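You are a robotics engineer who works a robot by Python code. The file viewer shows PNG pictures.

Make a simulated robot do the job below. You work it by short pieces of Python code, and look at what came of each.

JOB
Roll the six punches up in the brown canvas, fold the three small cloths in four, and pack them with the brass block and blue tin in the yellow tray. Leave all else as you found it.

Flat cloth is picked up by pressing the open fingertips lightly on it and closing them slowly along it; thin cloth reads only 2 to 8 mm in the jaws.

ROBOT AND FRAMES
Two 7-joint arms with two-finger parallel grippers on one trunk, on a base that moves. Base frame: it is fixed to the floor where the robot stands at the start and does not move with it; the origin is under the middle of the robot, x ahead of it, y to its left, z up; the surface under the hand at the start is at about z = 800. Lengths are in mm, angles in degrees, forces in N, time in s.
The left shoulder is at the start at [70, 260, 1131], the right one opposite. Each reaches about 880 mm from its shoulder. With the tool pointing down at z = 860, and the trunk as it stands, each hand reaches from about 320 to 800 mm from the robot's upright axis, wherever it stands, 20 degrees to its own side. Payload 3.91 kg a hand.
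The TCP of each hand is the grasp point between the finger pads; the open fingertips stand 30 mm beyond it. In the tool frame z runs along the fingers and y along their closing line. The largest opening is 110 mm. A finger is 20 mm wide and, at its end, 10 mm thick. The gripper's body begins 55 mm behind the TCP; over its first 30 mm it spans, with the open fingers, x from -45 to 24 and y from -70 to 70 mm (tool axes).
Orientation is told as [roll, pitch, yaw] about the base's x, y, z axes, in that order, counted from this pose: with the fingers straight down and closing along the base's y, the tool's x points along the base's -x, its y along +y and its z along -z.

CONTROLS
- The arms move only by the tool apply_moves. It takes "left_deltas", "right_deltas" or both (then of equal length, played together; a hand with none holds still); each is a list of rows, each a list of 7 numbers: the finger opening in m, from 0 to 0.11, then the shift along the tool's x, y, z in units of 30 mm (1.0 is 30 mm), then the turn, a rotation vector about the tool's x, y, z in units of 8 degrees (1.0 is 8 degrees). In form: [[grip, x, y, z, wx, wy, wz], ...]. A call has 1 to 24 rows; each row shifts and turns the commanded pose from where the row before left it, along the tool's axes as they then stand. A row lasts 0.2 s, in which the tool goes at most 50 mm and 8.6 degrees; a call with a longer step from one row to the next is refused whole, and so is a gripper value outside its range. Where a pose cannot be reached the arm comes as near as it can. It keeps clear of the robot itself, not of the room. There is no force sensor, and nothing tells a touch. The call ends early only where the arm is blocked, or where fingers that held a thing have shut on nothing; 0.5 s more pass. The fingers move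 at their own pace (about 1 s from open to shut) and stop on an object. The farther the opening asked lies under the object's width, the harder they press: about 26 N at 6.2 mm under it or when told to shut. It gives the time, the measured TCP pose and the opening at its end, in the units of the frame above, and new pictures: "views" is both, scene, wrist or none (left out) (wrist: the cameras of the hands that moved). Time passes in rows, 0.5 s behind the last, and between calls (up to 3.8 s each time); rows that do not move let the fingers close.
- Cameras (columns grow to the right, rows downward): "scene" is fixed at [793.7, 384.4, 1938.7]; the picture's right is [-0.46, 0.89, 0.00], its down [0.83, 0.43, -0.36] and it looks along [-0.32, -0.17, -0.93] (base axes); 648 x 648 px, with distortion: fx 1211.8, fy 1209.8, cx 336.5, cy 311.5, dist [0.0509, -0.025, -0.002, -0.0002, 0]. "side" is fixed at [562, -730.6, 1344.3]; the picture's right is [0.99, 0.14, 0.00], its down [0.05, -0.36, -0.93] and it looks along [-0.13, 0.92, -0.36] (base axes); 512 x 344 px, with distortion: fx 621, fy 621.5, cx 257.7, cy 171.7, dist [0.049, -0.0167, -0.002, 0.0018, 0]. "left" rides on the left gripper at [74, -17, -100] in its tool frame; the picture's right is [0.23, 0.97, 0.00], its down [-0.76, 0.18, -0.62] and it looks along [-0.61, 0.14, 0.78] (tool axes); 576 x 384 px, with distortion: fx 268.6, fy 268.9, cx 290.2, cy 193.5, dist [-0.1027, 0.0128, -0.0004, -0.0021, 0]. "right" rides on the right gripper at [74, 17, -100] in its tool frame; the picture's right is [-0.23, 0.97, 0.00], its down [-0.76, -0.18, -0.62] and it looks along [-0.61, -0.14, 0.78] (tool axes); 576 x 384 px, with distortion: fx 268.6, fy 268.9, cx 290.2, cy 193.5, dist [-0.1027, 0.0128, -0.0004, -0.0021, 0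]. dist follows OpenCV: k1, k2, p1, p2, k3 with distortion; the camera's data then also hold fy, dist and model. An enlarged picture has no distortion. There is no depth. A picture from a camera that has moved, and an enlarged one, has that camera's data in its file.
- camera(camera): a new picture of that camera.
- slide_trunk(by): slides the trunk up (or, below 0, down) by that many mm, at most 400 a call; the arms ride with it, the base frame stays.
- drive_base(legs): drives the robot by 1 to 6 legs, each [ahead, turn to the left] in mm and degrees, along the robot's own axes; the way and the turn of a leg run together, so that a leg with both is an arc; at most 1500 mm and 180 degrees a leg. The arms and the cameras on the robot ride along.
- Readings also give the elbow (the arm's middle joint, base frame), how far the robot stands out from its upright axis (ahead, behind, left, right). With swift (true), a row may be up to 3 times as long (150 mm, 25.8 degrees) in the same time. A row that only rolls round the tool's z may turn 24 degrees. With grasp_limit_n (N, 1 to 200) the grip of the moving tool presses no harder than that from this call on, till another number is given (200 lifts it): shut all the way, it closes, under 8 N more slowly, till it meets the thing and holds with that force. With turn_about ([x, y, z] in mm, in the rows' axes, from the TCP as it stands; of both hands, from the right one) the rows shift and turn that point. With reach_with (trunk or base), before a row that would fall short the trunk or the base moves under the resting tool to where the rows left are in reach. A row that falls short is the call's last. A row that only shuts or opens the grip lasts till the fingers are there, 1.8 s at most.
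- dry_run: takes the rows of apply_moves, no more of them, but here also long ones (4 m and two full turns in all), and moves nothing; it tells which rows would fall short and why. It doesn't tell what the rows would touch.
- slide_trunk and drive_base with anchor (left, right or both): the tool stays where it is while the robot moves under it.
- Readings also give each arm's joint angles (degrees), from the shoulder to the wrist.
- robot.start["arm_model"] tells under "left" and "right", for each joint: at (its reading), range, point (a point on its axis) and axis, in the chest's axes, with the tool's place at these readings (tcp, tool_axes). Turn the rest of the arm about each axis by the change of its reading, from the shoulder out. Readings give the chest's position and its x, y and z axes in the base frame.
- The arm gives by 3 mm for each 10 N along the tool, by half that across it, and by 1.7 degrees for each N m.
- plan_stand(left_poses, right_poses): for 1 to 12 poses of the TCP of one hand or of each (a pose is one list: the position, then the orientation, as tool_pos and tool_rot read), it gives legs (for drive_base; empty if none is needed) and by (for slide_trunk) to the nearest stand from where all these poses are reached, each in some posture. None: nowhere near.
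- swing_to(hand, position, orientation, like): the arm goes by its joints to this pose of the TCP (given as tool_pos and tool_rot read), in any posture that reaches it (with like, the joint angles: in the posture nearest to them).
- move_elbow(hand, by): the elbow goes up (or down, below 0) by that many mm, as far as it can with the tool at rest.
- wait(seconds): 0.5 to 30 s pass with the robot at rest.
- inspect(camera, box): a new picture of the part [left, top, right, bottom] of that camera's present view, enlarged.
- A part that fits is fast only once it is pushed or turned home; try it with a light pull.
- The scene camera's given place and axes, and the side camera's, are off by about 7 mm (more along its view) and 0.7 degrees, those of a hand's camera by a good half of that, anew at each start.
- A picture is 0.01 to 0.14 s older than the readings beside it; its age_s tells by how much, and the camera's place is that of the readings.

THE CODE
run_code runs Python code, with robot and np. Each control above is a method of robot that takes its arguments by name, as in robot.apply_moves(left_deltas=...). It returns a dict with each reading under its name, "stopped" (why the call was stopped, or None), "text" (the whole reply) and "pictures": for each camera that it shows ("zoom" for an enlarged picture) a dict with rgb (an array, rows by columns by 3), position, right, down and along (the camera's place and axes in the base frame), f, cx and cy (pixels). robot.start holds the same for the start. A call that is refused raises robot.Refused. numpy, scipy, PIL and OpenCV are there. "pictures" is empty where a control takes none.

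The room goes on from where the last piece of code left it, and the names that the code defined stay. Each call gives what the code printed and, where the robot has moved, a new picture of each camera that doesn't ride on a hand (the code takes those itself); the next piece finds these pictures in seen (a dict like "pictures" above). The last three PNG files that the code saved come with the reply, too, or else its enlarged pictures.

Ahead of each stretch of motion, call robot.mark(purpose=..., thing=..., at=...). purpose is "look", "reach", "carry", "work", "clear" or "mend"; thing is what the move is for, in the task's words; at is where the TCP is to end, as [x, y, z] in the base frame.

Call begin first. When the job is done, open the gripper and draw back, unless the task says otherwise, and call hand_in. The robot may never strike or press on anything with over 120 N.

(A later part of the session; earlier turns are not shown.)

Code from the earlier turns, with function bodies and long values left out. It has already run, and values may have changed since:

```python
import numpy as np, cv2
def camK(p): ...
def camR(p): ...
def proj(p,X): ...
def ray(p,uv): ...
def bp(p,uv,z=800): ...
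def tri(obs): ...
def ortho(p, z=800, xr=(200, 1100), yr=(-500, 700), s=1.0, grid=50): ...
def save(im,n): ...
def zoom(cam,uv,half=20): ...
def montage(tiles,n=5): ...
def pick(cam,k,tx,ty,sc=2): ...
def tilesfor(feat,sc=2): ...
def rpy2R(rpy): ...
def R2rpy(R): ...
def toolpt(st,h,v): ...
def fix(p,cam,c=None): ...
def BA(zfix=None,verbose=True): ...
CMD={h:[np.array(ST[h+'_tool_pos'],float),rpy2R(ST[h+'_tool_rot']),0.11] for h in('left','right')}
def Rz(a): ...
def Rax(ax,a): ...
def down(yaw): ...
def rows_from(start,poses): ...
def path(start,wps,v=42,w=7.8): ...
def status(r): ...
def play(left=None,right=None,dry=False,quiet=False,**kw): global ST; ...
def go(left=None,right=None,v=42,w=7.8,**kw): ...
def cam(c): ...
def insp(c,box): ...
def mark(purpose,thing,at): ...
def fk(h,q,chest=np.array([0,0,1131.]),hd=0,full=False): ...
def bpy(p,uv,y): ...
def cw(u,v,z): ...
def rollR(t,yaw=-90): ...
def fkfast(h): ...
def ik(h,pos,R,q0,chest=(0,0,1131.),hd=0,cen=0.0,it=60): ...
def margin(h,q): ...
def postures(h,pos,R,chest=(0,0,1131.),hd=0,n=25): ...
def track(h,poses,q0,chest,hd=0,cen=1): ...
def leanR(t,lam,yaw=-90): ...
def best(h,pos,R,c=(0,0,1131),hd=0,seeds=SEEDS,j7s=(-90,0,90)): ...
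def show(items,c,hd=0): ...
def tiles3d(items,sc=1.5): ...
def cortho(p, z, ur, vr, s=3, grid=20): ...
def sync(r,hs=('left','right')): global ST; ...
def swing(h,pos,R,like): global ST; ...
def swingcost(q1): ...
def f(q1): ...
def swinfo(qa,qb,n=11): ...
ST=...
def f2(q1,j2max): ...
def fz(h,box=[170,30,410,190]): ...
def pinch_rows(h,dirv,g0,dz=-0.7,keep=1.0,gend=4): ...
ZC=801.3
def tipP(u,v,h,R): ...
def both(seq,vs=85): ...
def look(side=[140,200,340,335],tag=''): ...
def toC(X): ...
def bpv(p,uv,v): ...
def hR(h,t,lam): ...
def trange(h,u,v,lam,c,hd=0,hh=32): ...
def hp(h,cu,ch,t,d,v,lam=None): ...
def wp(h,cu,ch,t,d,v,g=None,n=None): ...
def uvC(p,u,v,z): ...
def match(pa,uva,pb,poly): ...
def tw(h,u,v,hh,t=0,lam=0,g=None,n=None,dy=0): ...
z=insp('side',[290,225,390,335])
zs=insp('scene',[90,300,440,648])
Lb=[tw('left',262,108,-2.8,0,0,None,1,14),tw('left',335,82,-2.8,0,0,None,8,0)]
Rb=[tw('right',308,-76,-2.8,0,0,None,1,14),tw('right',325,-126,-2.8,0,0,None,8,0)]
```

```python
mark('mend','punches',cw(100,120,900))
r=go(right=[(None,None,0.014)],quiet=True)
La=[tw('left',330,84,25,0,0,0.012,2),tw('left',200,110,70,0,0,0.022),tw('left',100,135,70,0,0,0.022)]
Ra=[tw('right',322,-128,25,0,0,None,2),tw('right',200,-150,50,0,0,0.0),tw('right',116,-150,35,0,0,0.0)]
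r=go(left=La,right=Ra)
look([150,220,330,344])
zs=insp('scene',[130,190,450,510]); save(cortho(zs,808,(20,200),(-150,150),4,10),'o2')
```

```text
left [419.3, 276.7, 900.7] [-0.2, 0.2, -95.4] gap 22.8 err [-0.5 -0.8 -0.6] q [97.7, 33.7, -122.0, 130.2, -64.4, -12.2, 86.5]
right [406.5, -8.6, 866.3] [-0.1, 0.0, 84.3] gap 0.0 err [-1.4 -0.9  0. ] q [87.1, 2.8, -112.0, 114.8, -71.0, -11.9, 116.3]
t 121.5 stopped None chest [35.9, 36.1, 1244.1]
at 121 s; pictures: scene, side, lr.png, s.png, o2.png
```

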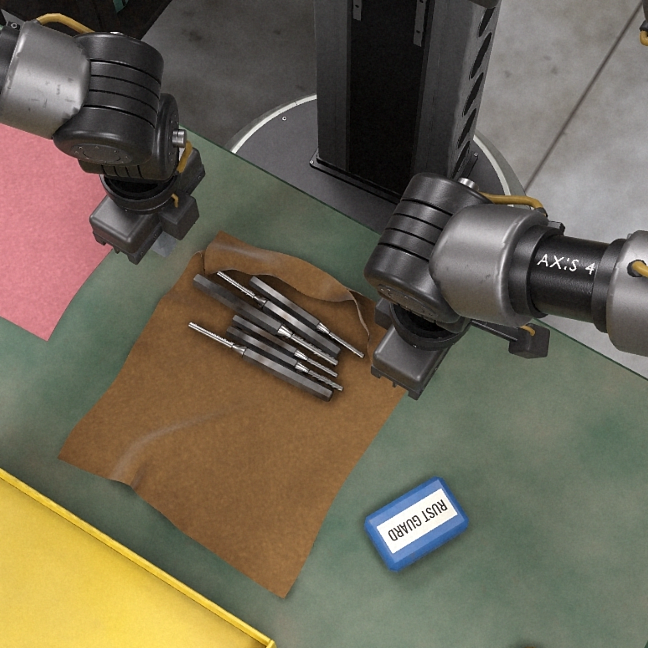

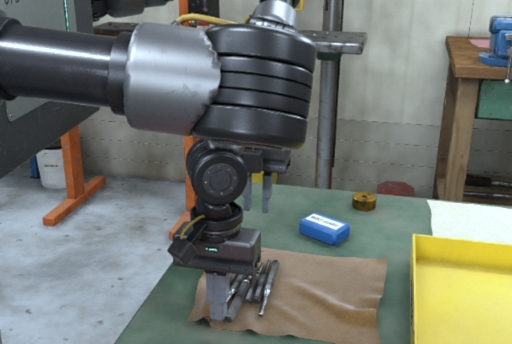

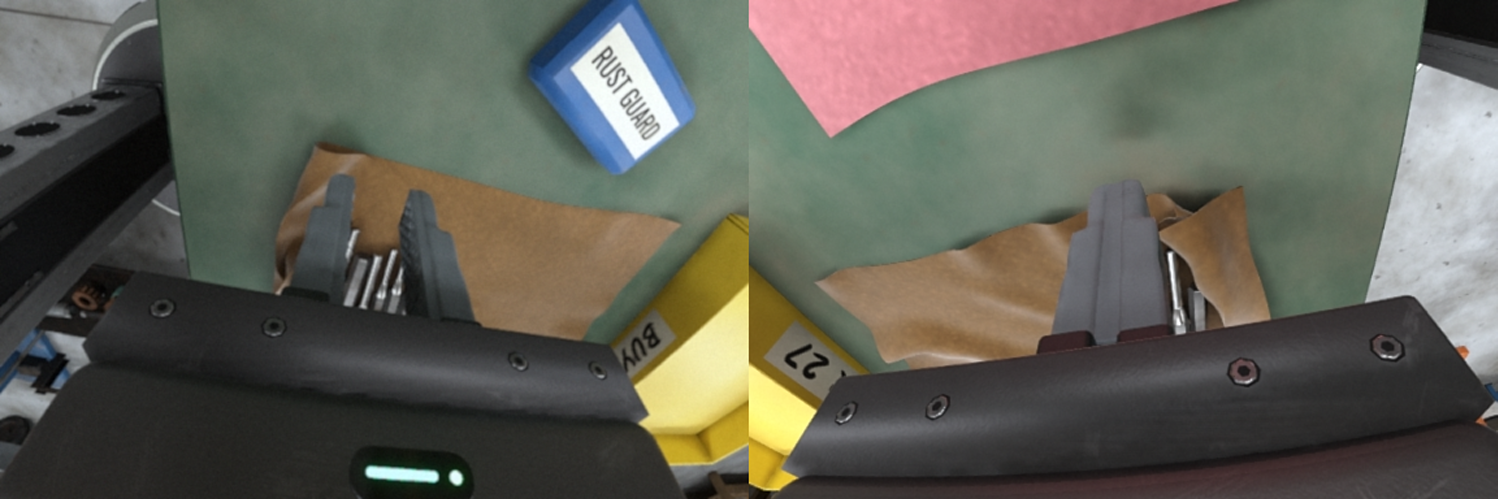

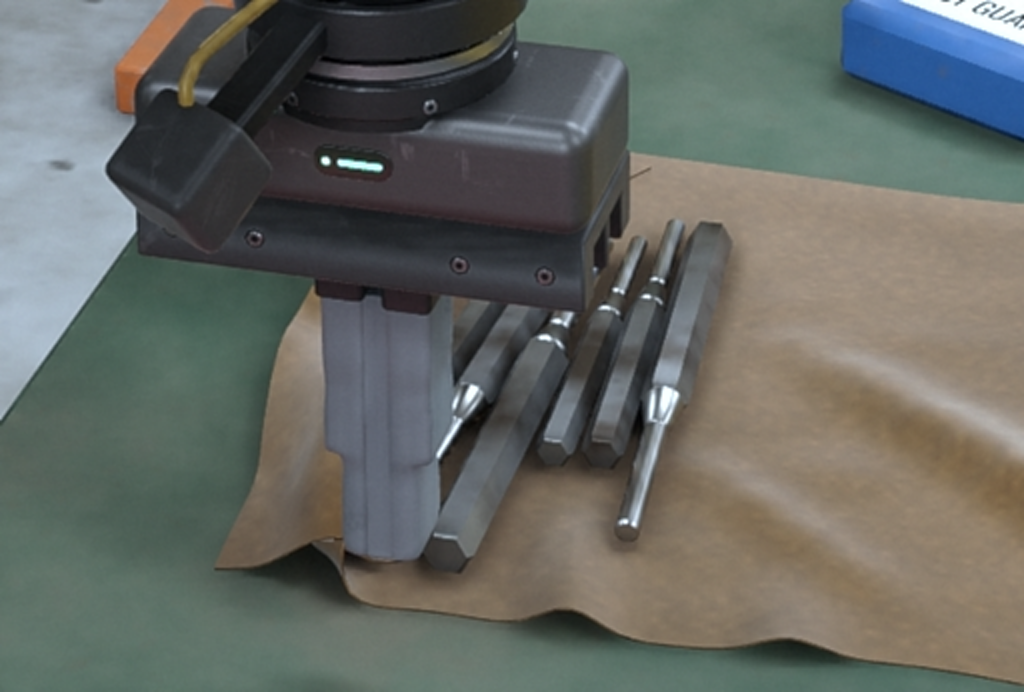

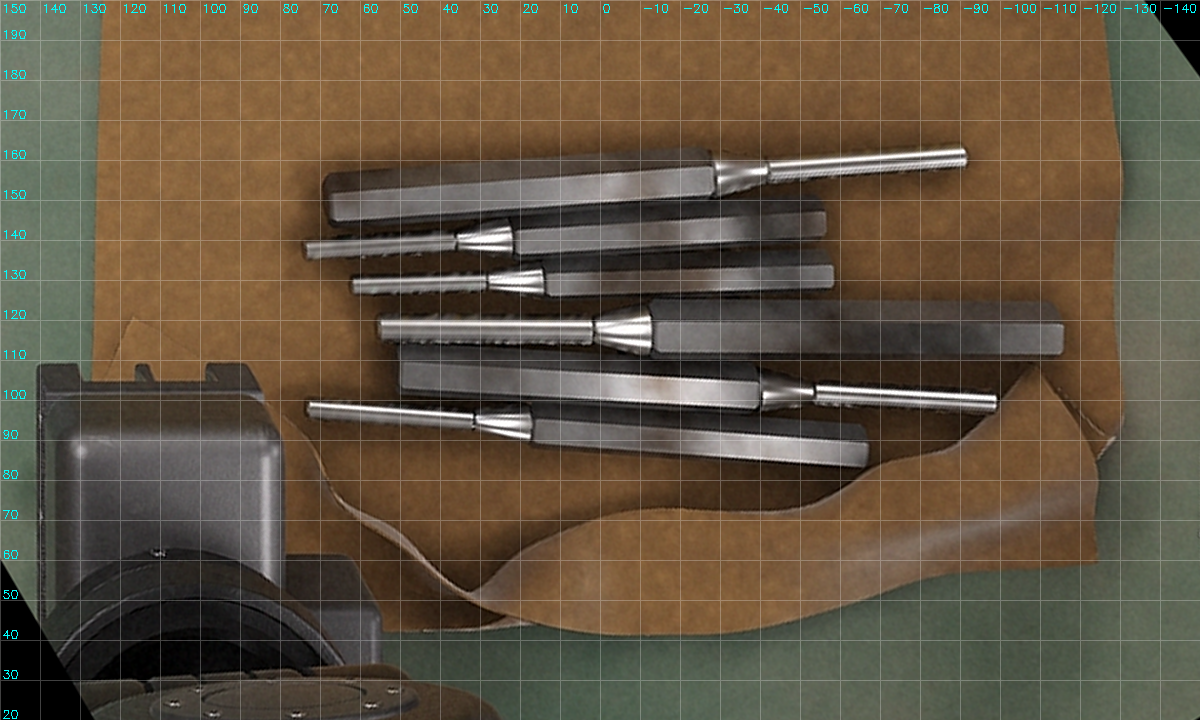

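```python
Ra=[tw('right',118.3,-100,32,0,0,0.019,2),tw('right',118.3,-86,18,0,0,0.019,2),tw('right',118.3,-86,3,0,0,None,3)]
mark('mend','punch',Ra[-1][0])
sync(ST,('right',))
r=go(right=Ra); 
r=go(right=[(None,None,0.0)])
save(np.hstack([fz('right',[170,30,410,230])]),'lr')
```

```text
left [418.4, 277.0, 901.0] [-0.1, 0.2, -95.4] gap 22.8 err [-1.4 -0.5 -0.3] q [97.6, 33.6, -122.0, 130.1, -64.4, -12.2, 86.4]
right [416.0, 57.1, 837.5] [0.0, 0.0, 84.4] gap 19.0 err [-0.4  1.3  3.2] q [83.8, -6.6, -113.3, 100.2, -68.8, -10.0, 111.8]
t 123.1 stopped None chest [34.4, 36.7, 1244.2]
left [418.1, 277.0, 901.0] [-0.1, 0.2, -95.4] gap 22.8 err [-1.7 -0.5 -0.3] q [97.6, 33.6, -122.0, 130.1, -64.4, -12.2, 86.4]
right [415.5, 57.7, 839.1] [0.0, -0.2, 84.4] gap 11.9 err [-0.9  1.9  4.8] q [83.9, -6.5, -113.1, 100.3, -68.8, -9.9, 111.9]
t 123.7 stopped None chest [33.9, 36.8, 1244.1]
at 124 s; pictures: scene, side, lr.png
```

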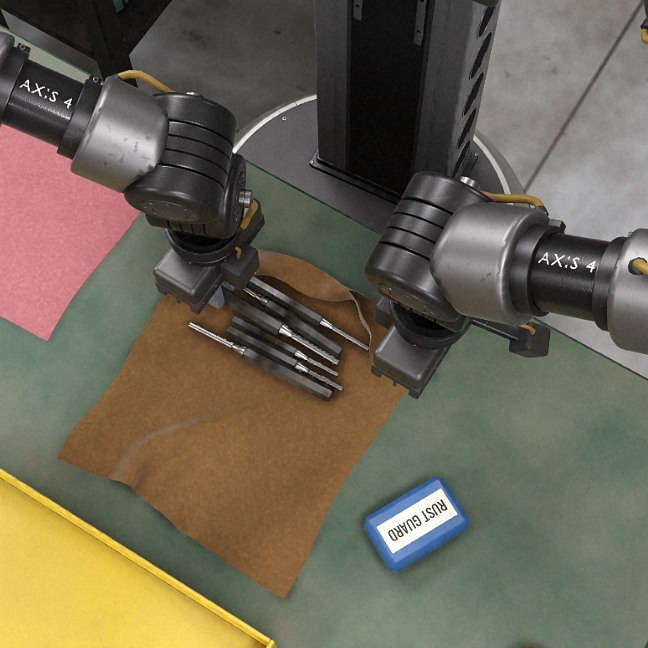

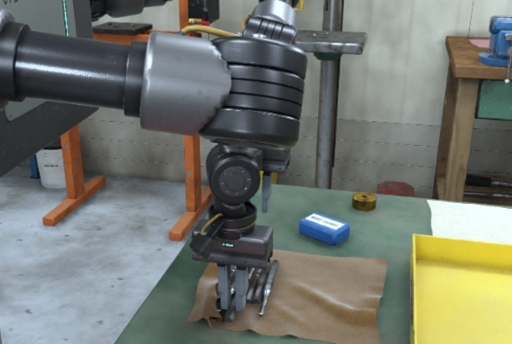

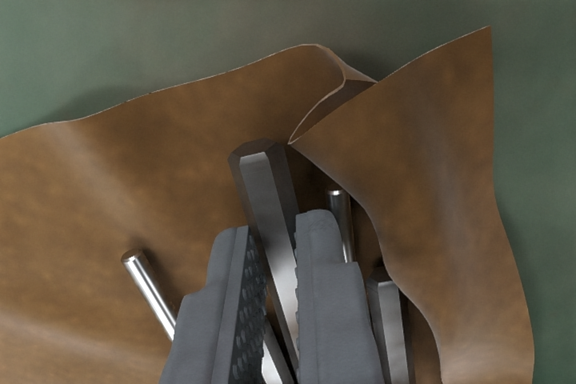

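```python
r=go(right=[tw('right',118.3,-86,24,0,0,None,3)])
save(np.hstack([fz('right',[170,30,410,230])]),'lr')
z=insp('side',[190,245,300,344]); save(cv2.resize(z['rgb'],None,fx=2,fy=2,interpolation=cv2.INTER_CUBIC),'s')
zs=insp('scene',[130,190,450,510]); save(cortho(zs,808,(20,200),(-150,150),4,10),'o2')
```

```text
!! time: 124.7
left_tool_pos: [418.8, 277.1, 901.0]
left_tool_rot: [-0.2, 0.2, -95.4]
left_finger_gap: 22.8
left_joint angles: [97.7, 33.6, -121.9, 130.2, -64.4, -12.1, 86.5]
left_elbow: [434.0, 485.0, 1272.0]
right_tool_pos: [416.2, 56.5, 850.8]
right_tool_rot: [0.0, -0.1, 84.4]
right_finger_gap: 0.0
right_joint angles: [85.2, -6.2, -111.9, 101.9, -69.9, -9.1, 113.0]
right_elbow: [476.0, -154.0, 1201.0]
right joints allow a turn about the tool's z of: [60.0, -300.0]
trunk travel left (down, up): [-754.0, 186.0]
robot x, y, heading: [37.3, 37.9, -0.1]
stands out: [510.0, 280.0, 530.0, 320.0]
chest position: [34.9, 36.9, 1243.8]
chest axes: [[1.0, 0.0003, 0.0001], [-0.0003, 1.0, -0.0001], [-0.0001, 0.0001, 1.0]]
stopped in row 3 (right hand): the held thing left the tool; the commanded pose is now the measured one
Traceback (most recent call last):
  File "code79", line 2, in <module>
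    r=go(right=[tw('right',118.3,-86,24,0,0,None,3)])
  File "code7", line 60, in go
    return play(path(CMD['left'],left,v,w) if left else None,path(CMD['right'],right,v,w) if right else None,**kw)
  File "code7", line 56, in play
    raise Exception('stopped/short')
Exception: stopped/short
at 125 s; pictures: scene, side
```

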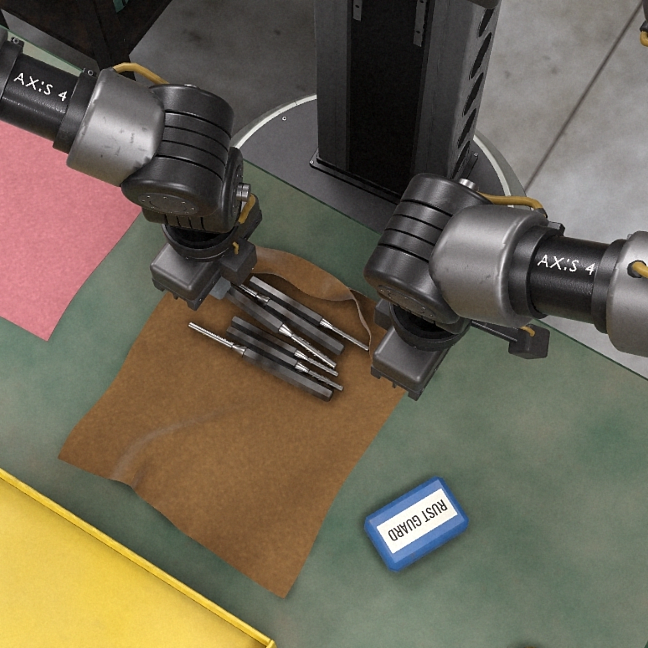

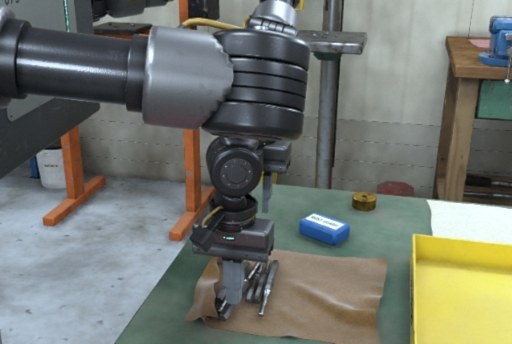

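```python
save(np.hstack([fz('right',[170,30,410,230])]),'lr')
z=insp('side',[190,245,300,344]); save(cv2.resize(z['rgb'],None,fx=2,fy=2,interpolation=cv2.INTER_CUBIC),'s')
zs=insp('scene',[130,190,450,510]); save(cortho(zs,808,(20,200),(-150,150),4,10),'o2')
pr=cam('right'); save(cortho(pr,808,(60,180),(-150,-40),5,10),'lr')
```

```text
at 125 s; pictures: s.png, o2.png, lr.png
```

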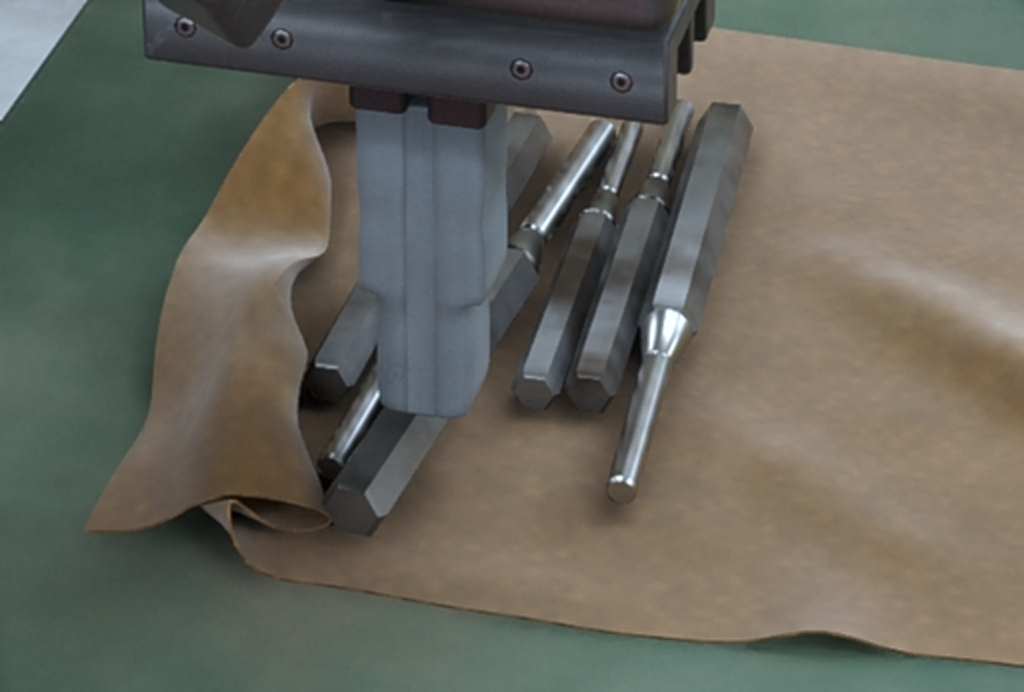

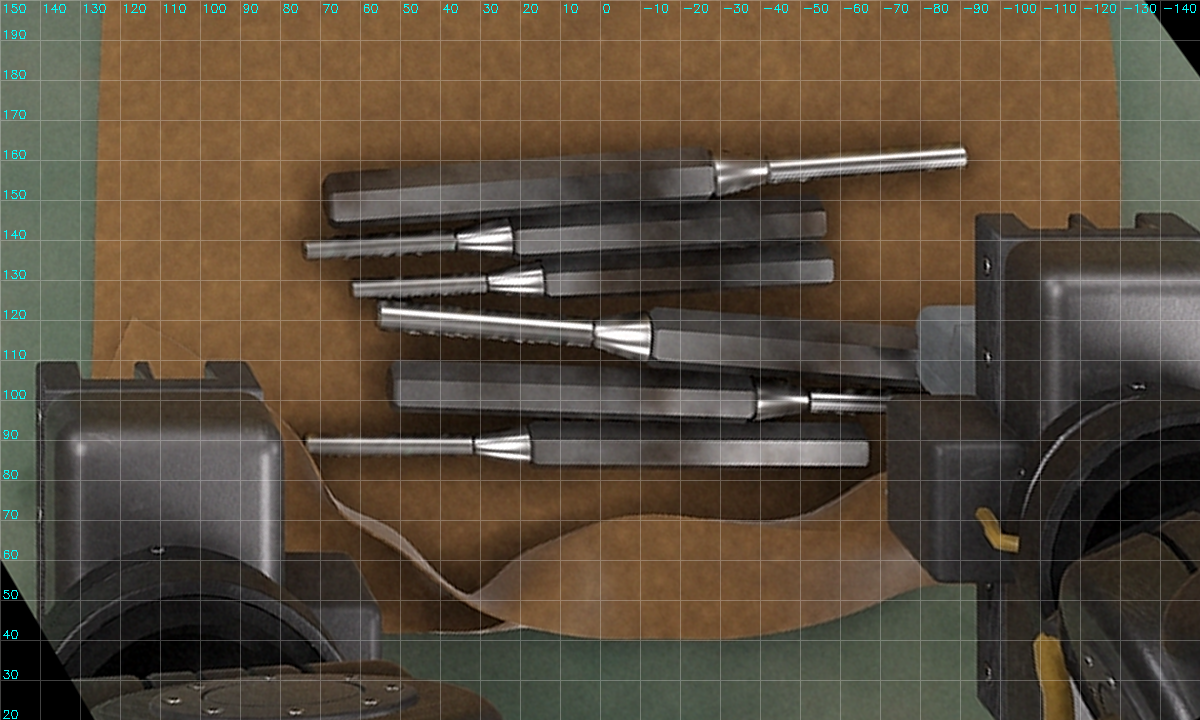

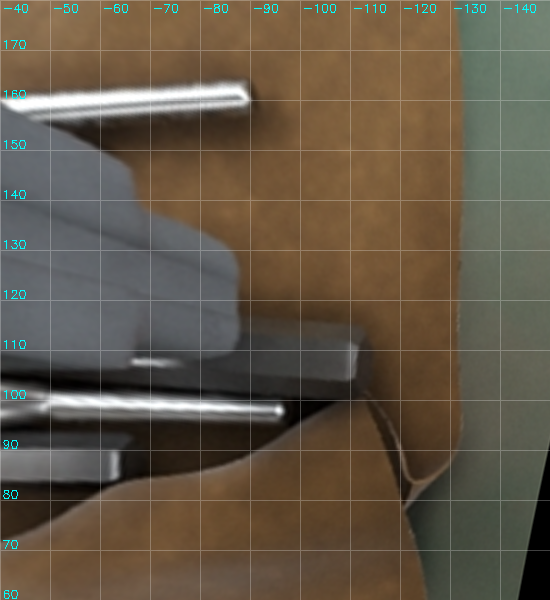

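```python
CMD['right'][2]=0.0
Ra=[tw('right',116,-120,24,0,0,0.0,1),tw('right',113.5,-131,14,0,0,None,1),tw('right',113.5,-131,4.5,0,0,None,2),tw('right',115.5,-95,4.5,0,0,None,6),tw('right',116,-104,30,0,0,None,2),tw('right',90,-150,50,0,0,0.03)]
mark('mend','punch',Ra[3][0])
r=go(right=Ra)
zs=insp('scene',[130,190,450,510]); save(cortho(zs,808,(20,200),(-150,150),4,10),'o2')
```

```text
left [419.2, 277.8, 900.4] [-0.2, 0.1, -95.4] gap 22.8 err [-0.6  0.3 -0.9] q [97.9, 33.7, -121.9, 130.3, -64.5, -11.9, 86.6]
right [382.4, -4.4, 881.5] [0.0, -0.1, 84.4] gap 29.6 err [0.4 0.8 0.2] q [91.0, 0.3, -113.8, 120.5, -68.6, -11.1, 123.6]
t 128.1 stopped None chest [35.6, 37.8, 1242.1]
at 128 s; pictures: scene, side, o2.png
```

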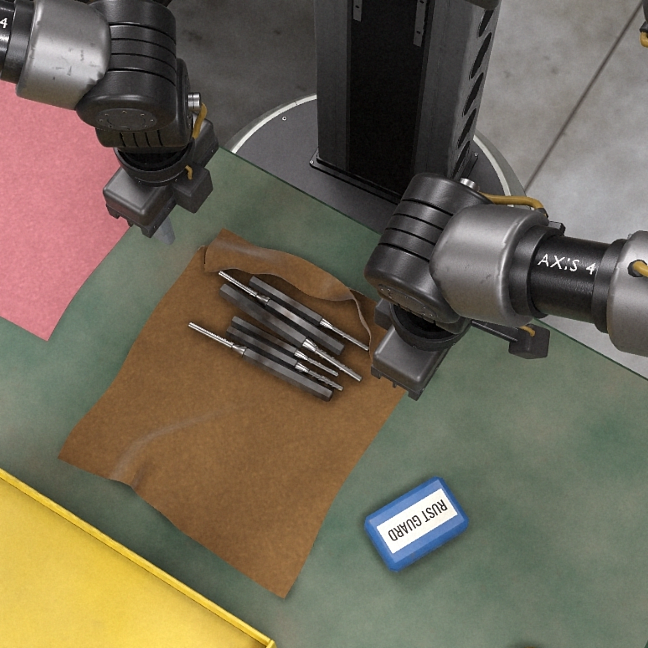

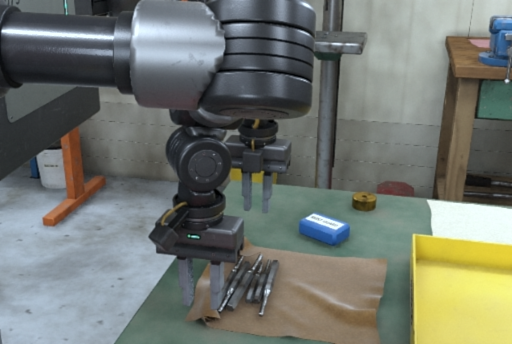

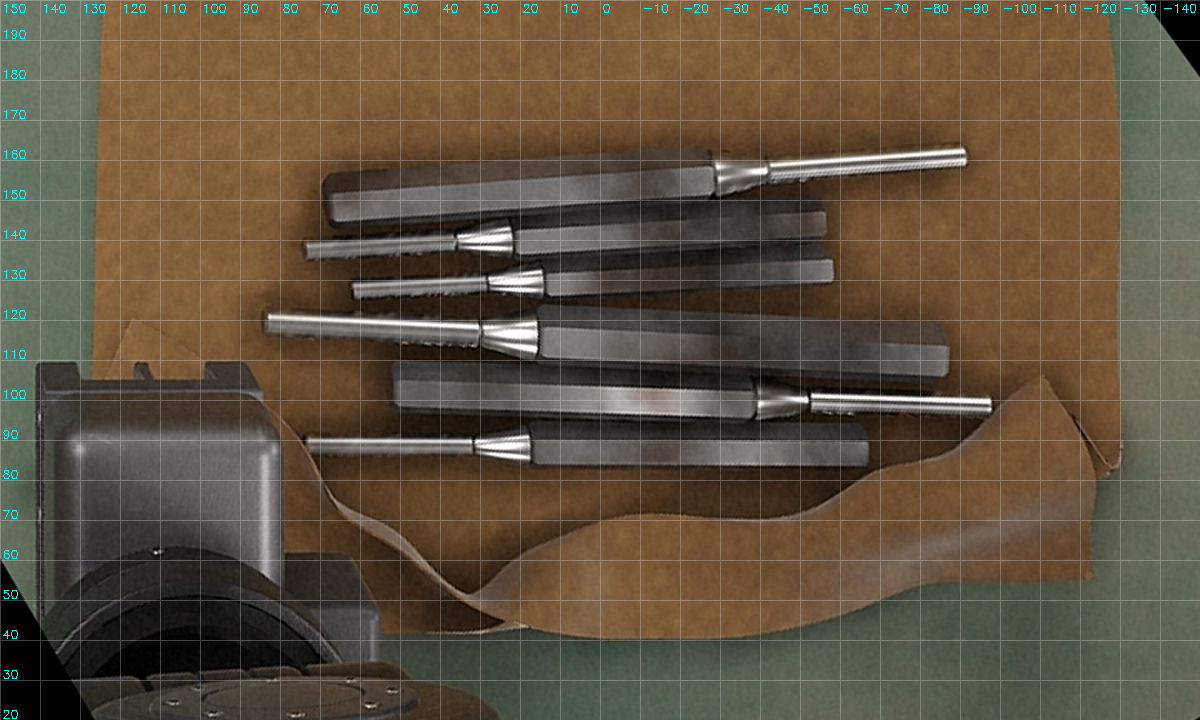

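```python
sync(ST,('left',))
La=[tw('left',120,20,55,0,0,0.086,4),tw('left',123.8,-10,22,0,0,0.086,2),tw('left',123.8,-10,2.5,0,0,None,3)]
mark('mend','punches',La[-1][0])
r=go(left=La)
if abs(r['left_tool_pos'][2]-CMD['left'][0][2])<1.5:
    r=go(left=[tw('left',108,-10,2.5,0,0,0.050,9),tw('left',108,-10,2.5,0,0,0.050,1)])
look([150,220,330,344])
zs=insp('scene',[130,190,450,510]); save(cortho(zs,808,(20,200),(-150,150),4,10),'o2')
```

```text
left [428.9, 129.8, 834.1] [-0.3, 0.2, -95.5] gap 85.7 err [-0.4 -1.1  0.3] q [86.8, 9.1, -119.2, 112.4, -63.5, -13.6, 95.4]
right [382.4, -5.0, 881.4] [0.0, -0.1, 84.4] gap 29.6 err [0.4 0.2 0.1] q [90.7, 0.2, -113.9, 120.2, -68.6, -11.3, 123.4]
t 130.1 stopped None chest [35.4, 36.6, 1244.3]
left [413.6, 131.7, 833.8] [-0.2, 0.1, -95.5] gap 55.1 err [-0.  -0.7  0. ] q [87.2, 8.6, -120.4, 115.5, -62.8, -15.1, 98.5]
right [382.4, -4.9, 881.5] [0.0, -0.1, 84.4] gap 29.6 err [0.4 0.3 0.2] q [90.8, 0.2, -113.9, 120.3, -68.6, -11.2, 123.4]
t 137.1 stopped None chest [35.3, 36.8, 1243.5]
at 137 s; pictures: scene, side, lr.png, s.png, o2.png
```

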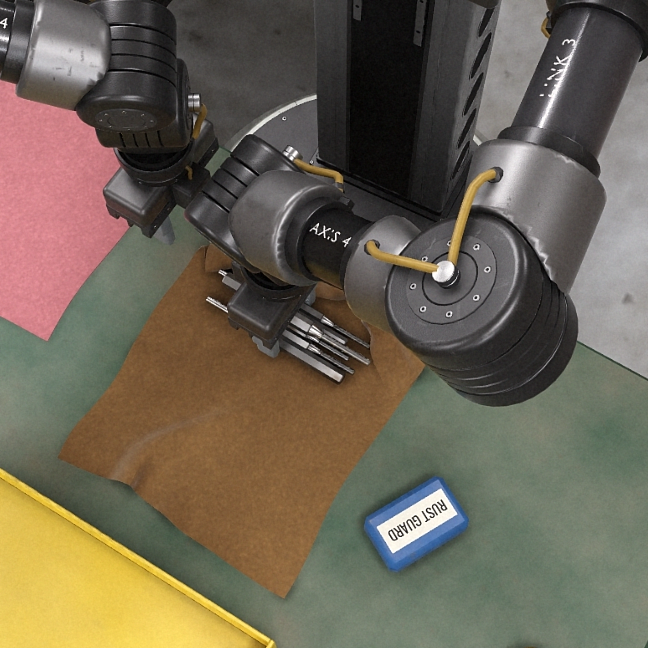

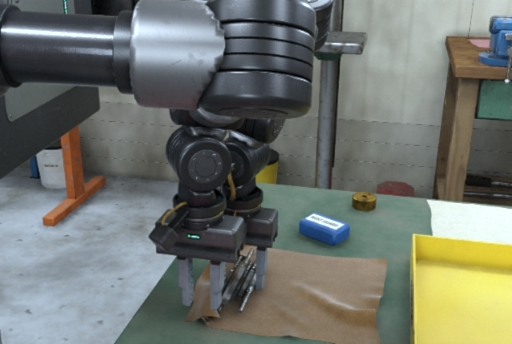

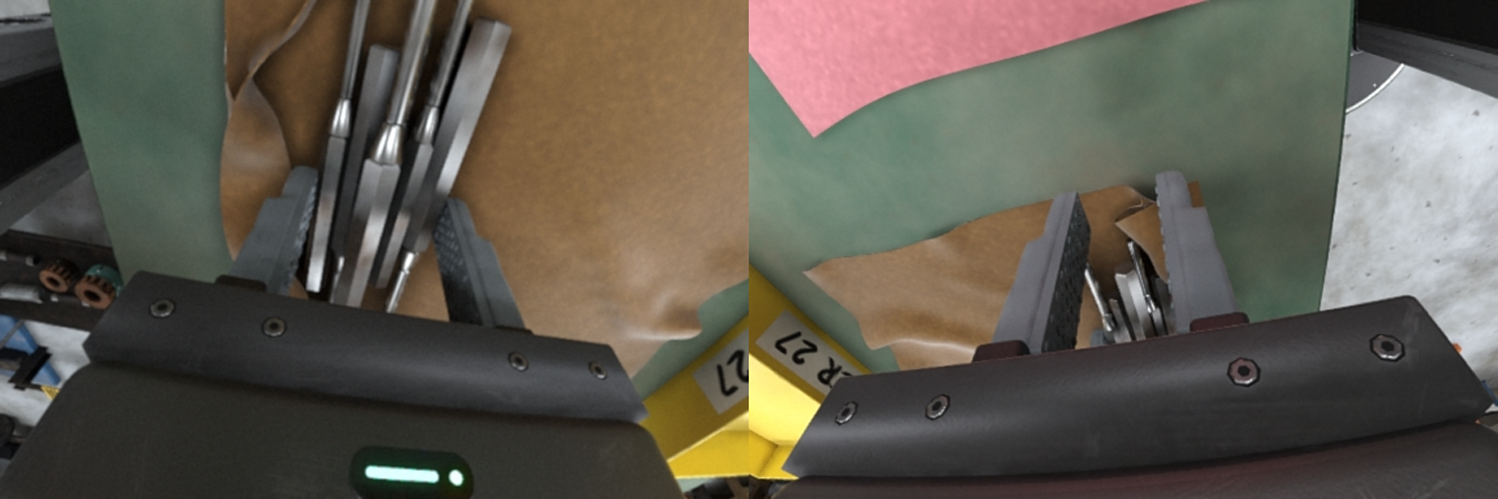

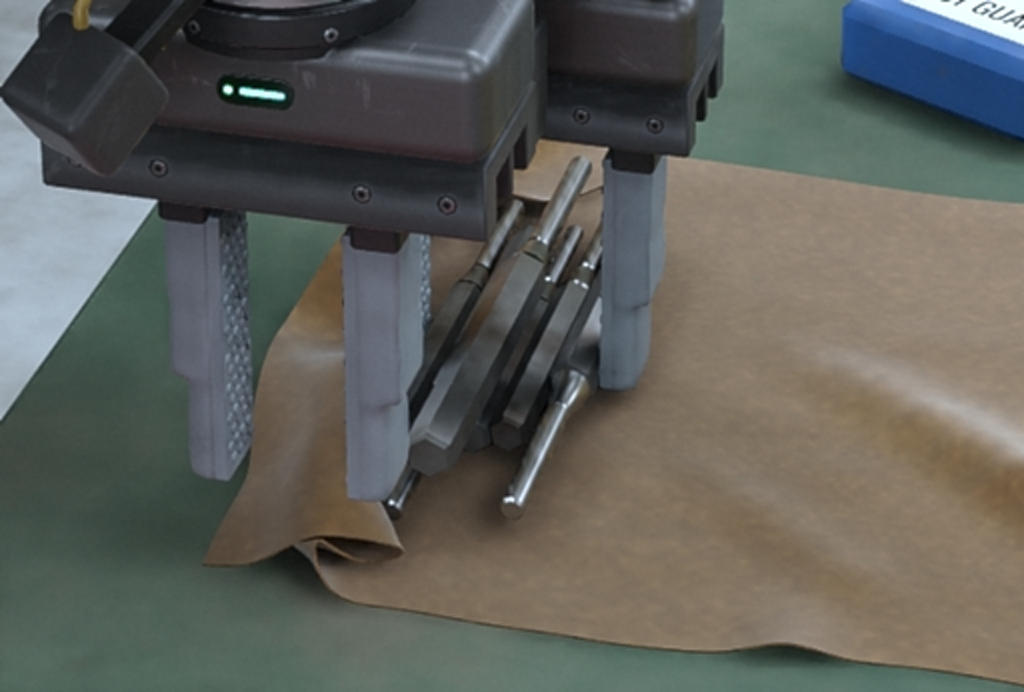

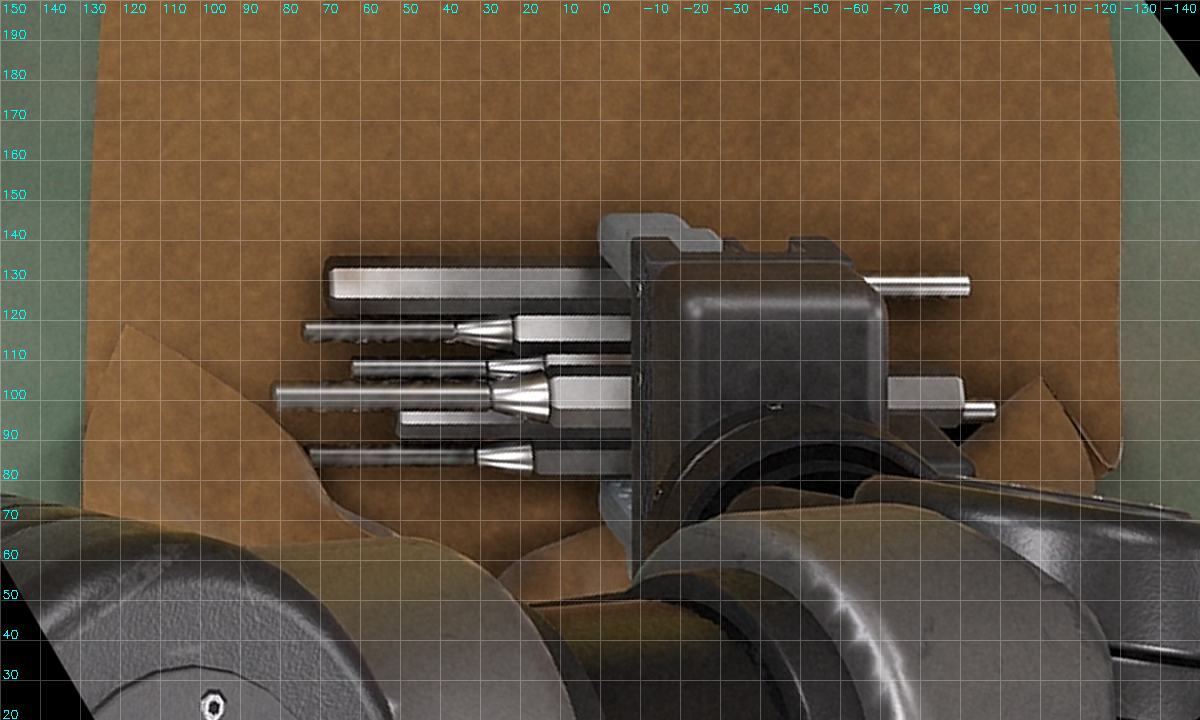

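```python
mark('clear','punches',cw(85,125,890))
r=go(left=[(None,None,0.062)],quiet=True)
r=go(left=[tw('left',108,-8,40,0,0,None,2),tw('left',85,140,65,0,0,0.04)])
zside=insp('side',[170,225,300,344]); save(cv2.resize(zside['rgb'],None,fx=2,fy=2,interpolation=cv2.INTER_CUBIC),'s')
zs=insp('scene',[150,190,450,490]); save(cortho(zs,808,(20,160),(-150,150),4,10),'o2')
zl=insp('left',[150,60,410,260]);zr=insp('right',[170,60,430,260])
save(np.hstack([zl['rgb'],zr['rgb']]),'lr')
```

```text
left [405.2, 283.9, 896.9] [0.0, -0.1, -95.4] gap 40.1 err [-0.2 -0.   0.6] q [96.6, 35.2, -122.1, 132.7, -64.8, -14.6, 87.3]
right [382.5, -5.2, 881.4] [0.0, -0.2, 84.4] gap 29.6 err [ 0.5 -0.   0.1] q [90.7, 0.2, -113.9, 120.3, -68.6, -11.2, 123.4]
t 140.3 stopped None chest [35.4, 36.4, 1244.0]
at 140 s; pictures: scene, side, s.png, o2.png, lr.png
```

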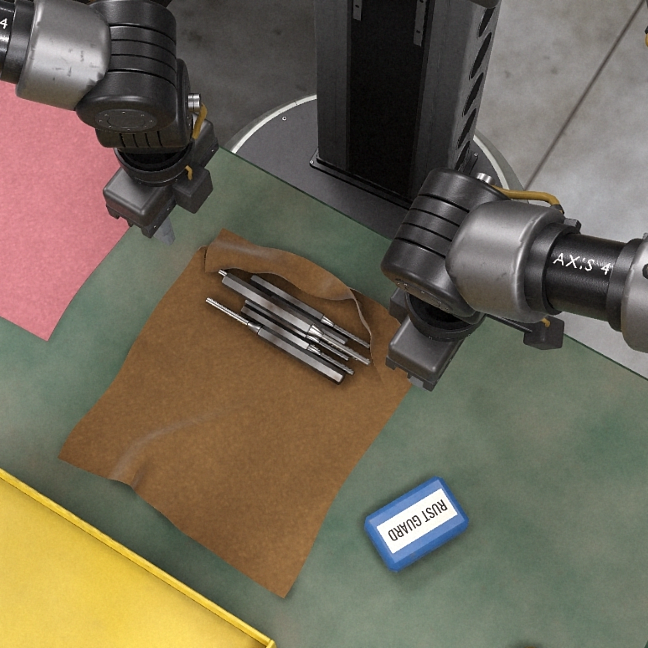

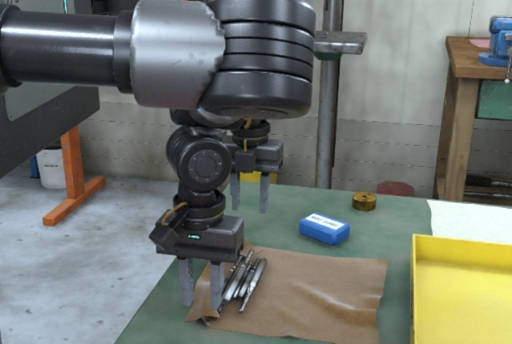

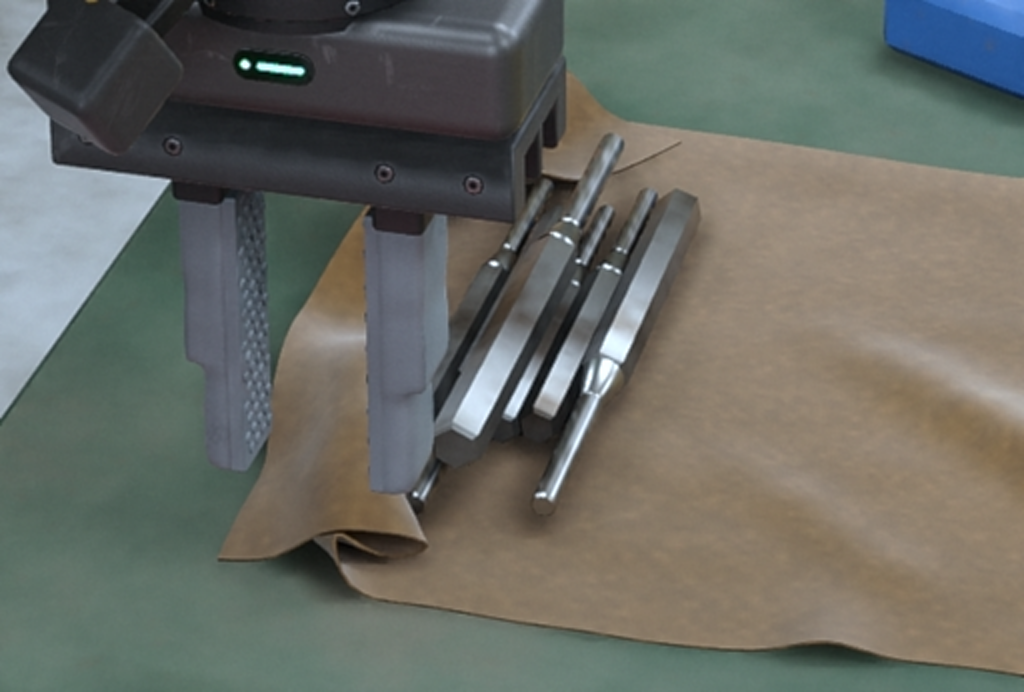

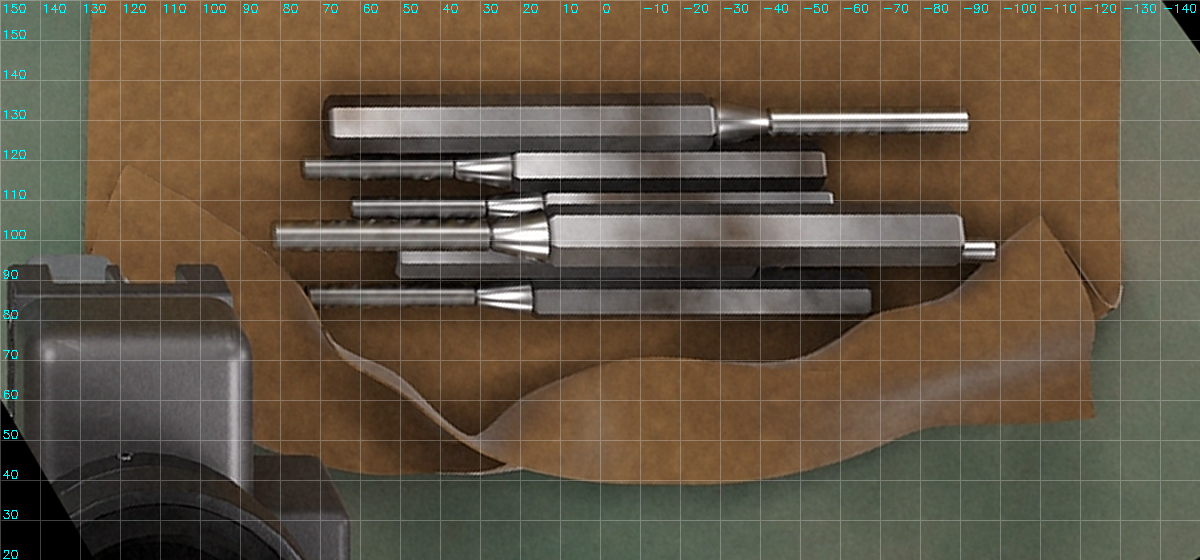

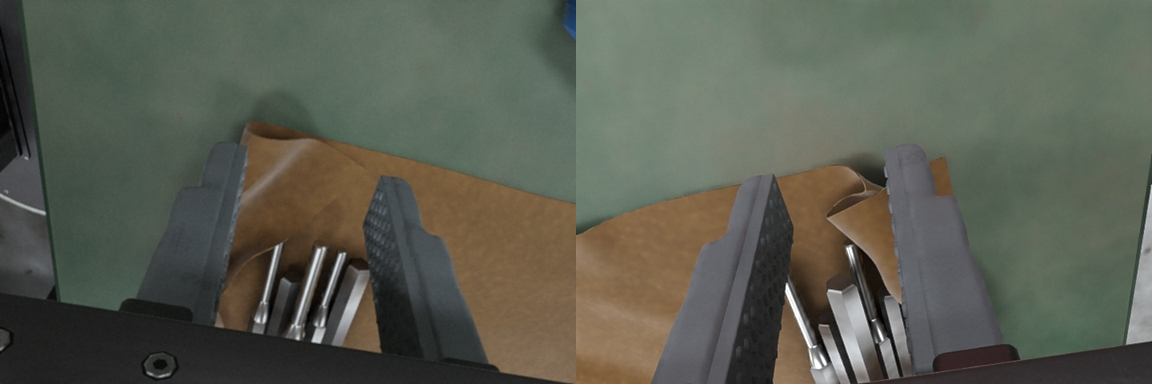

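```python
poly=np.array([(218,560),(235,525),(252,488),(268,440),(274,395),(282,345),(300,305),(322,270),(345,235),(362,210)])/2
for a in[(55.5,-123),(54,-100),(52,-80),(45,-60),(40,-40),(38.5,-20),(39.5,0),(43,20)]:
    X,e=match(zs,uvC(zs,*a,808),zside,poly); print(a,toC(X),e)
zl2=insp('left',[215,100,345,230]); save(cv2.resize(zl2['rgb'],None,fx=1.7,fy=1.7,interpolation=cv2.INTER_CUBIC),'l')
zr2=insp('right',[250,100,380,230]); save(cv2.resize(zr2['rgb'],None,fx=1.7,fy=1.7,interpolation=cv2.INTER_CUBIC),'r')
```

```text
(55.5, -123) [  64.8 -113.8   33. ] [np.float64(0.0), np.float64(0.0)]
(54, -100) [ 57.2 -97.1  15.4] [np.float64(0.0), np.float64(0.0)]
(52, -80) [ 40.3 -90.2 -26. ] [np.float64(0.0), np.float64(0.0)]
(45, -60) [ 46.8 -58.6  11.6] [np.float64(0.0), np.float64(0.0)]
(40, -40) [ 41.4 -39.1  10. ] [np.float64(0.2), np.float64(0.2)]
(38.5, -20) [ 35.3 -22.3  -2.2] [np.float64(0.0), np.float64(0.0)]
(39.5, 0) [ 27.6  -7.8 -25.8] [np.float64(0.0), np.float64(0.0)]
(43, 20) [ 15.2   3.  -69.1] [np.float64(0.1), np.float64(0.1)]
at 140 s; pictures: l.png, r.png
```

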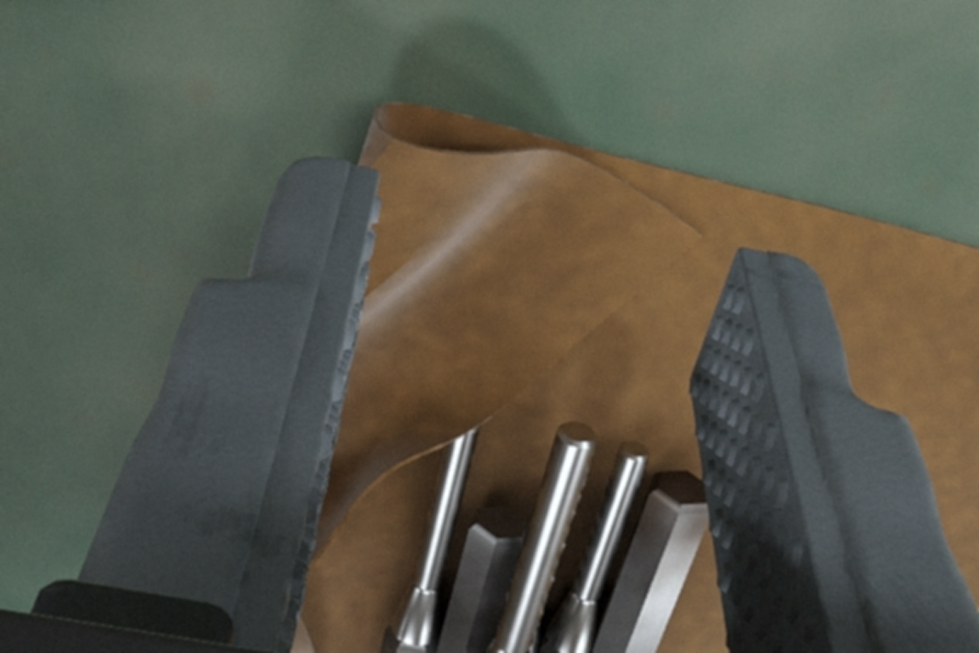

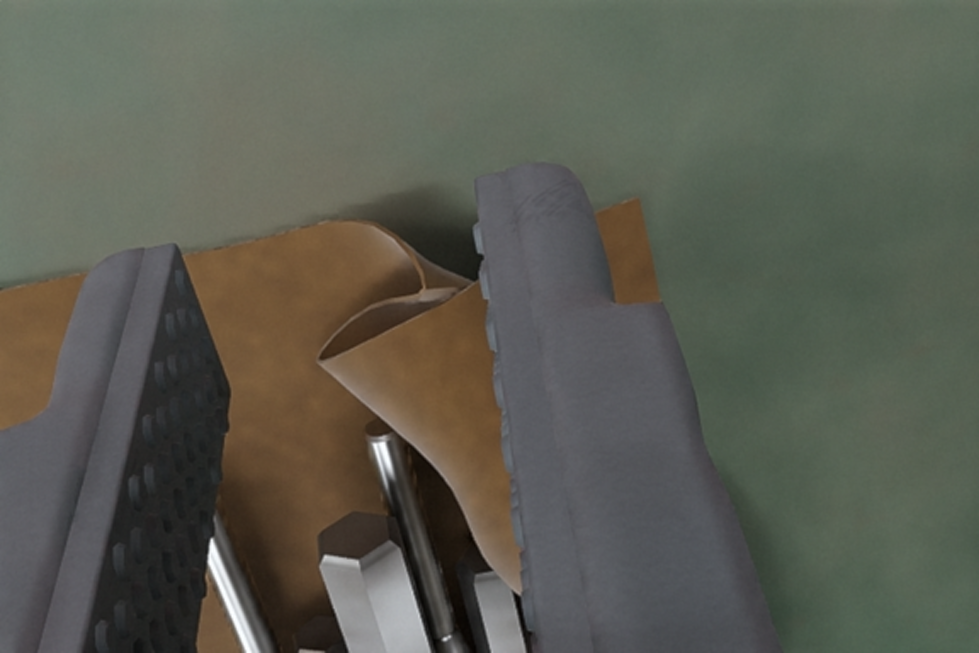

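```python
X,e=tri([(zs,uvC(zs,55.5,-123,808)),(zside,np.array([218,560])/2),(zr2,np.array([638,199])/1.7)]); print(toC(X),e)
X,e=tri([(zs,uvC(zs,106,-110,808)),(zside,np.array([427,545])/2),(zr2,np.array([318,358])/1.7)]); print(toC(X),e)
poly=np.array([(315,560),(345,505),(385,470),(440,445),(490,418),(560,360)])/1.7
for a in[(97,82),(87,73),(75,67),(68,58),(60,46)]:
    X,e=match(zs,uvC(zs,*a,808),zl2,poly); print(a,toC(X),e)
```

```text
[  53.5 -124.9    0.2] [np.float64(0.4), np.float64(0.7), np.float64(0.5)]
[ 104.8 -110.7    3.7] [np.float64(0.4), np.float64(0.4), np.float64(0.6)]
(97, 82) [95.5 81.2  2.3] [np.float64(0.1), np.float64(0.1)]
(87, 73) [87.  73.   6.7] [np.float64(0.0), np.float64(0.0)]
(75, 67) [77.  68.1 12.5] [np.float64(0.0), np.float64(0.0)]
(68, 58) [69.9 59.1 12.5] [np.float64(0.1), np.float64(0.1)]
(60, 46) [64.3 48.5 19.3] [np.float64(0.1), np.float64(0.1)]
at 140 s; pictures: none, as the robot has not moved
```

```python
for uv in[(545,155),(460,235),(370,315),(385,105),(372,125),(698,235)]: print(uv,toC(bp(zl2,np.array(uv)/1.7,ZC+12)),toC(bp(zl2,np.array(uv)/1.7,ZC+2)))
sync(ST)
Ra=[tw('right',64,-114,22,0,0,0.0,5),tw('right',62,-112,3,0,0,None,2),tw('right',61,-112,-1.8,0,0,None,1),tw('right',0,-116,-1.8,0,0,None,8)]
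r=go(right=Ra,dry=True)
if 'every row' in r['text']:
    mark('mend','brown canvas',Ra[-1][0])
    r=go(right=Ra)
    look([130,220,330,344])
    zs=insp('scene',[150,170,470,490]); save(cortho(zs,804,(-30,160),(-150,150),4,10),'o2')
```

```text
(545, 155) [ 87.1 130.9  12. ] [ 88.2 126.3   2. ]
(460, 235) [ 77.1 114.4  12. ] [ 77.7 108.9   2. ]
(370, 315) [65.4 96.2 12. ] [65.3 89.8  2. ]
(385, 105) [ 61.9 133.2  12. ] [ 61.7 128.7   2. ]
(372, 125) [ 60.5 129.6  12. ] [ 60.2 124.9   2. ]
(698, 235) [114.1 123.2  12. ] [116.6 118.2   2. ]
every row is in reach
left [404.7, 284.4, 896.9] [0.1, -0.1, -95.4] gap 40.1 err [-0.5  0.5  0. ] q [96.7, 35.2, -122.1, 132.8, -64.9, -14.5, 87.4]
right [296.0, 37.9, 831.2] [-0.1, -0.1, 84.4] gap 0.0 err [0.2 0.4 1.7] q [81.7, -13.4, -118.3, 120.3, -70.8, -20.3, 137.9]
t 143.9 stopped None chest [34.8, 37.2, 1243.1]
at 144 s; pictures: scene, side, lr.png, s.png, o2.png
```

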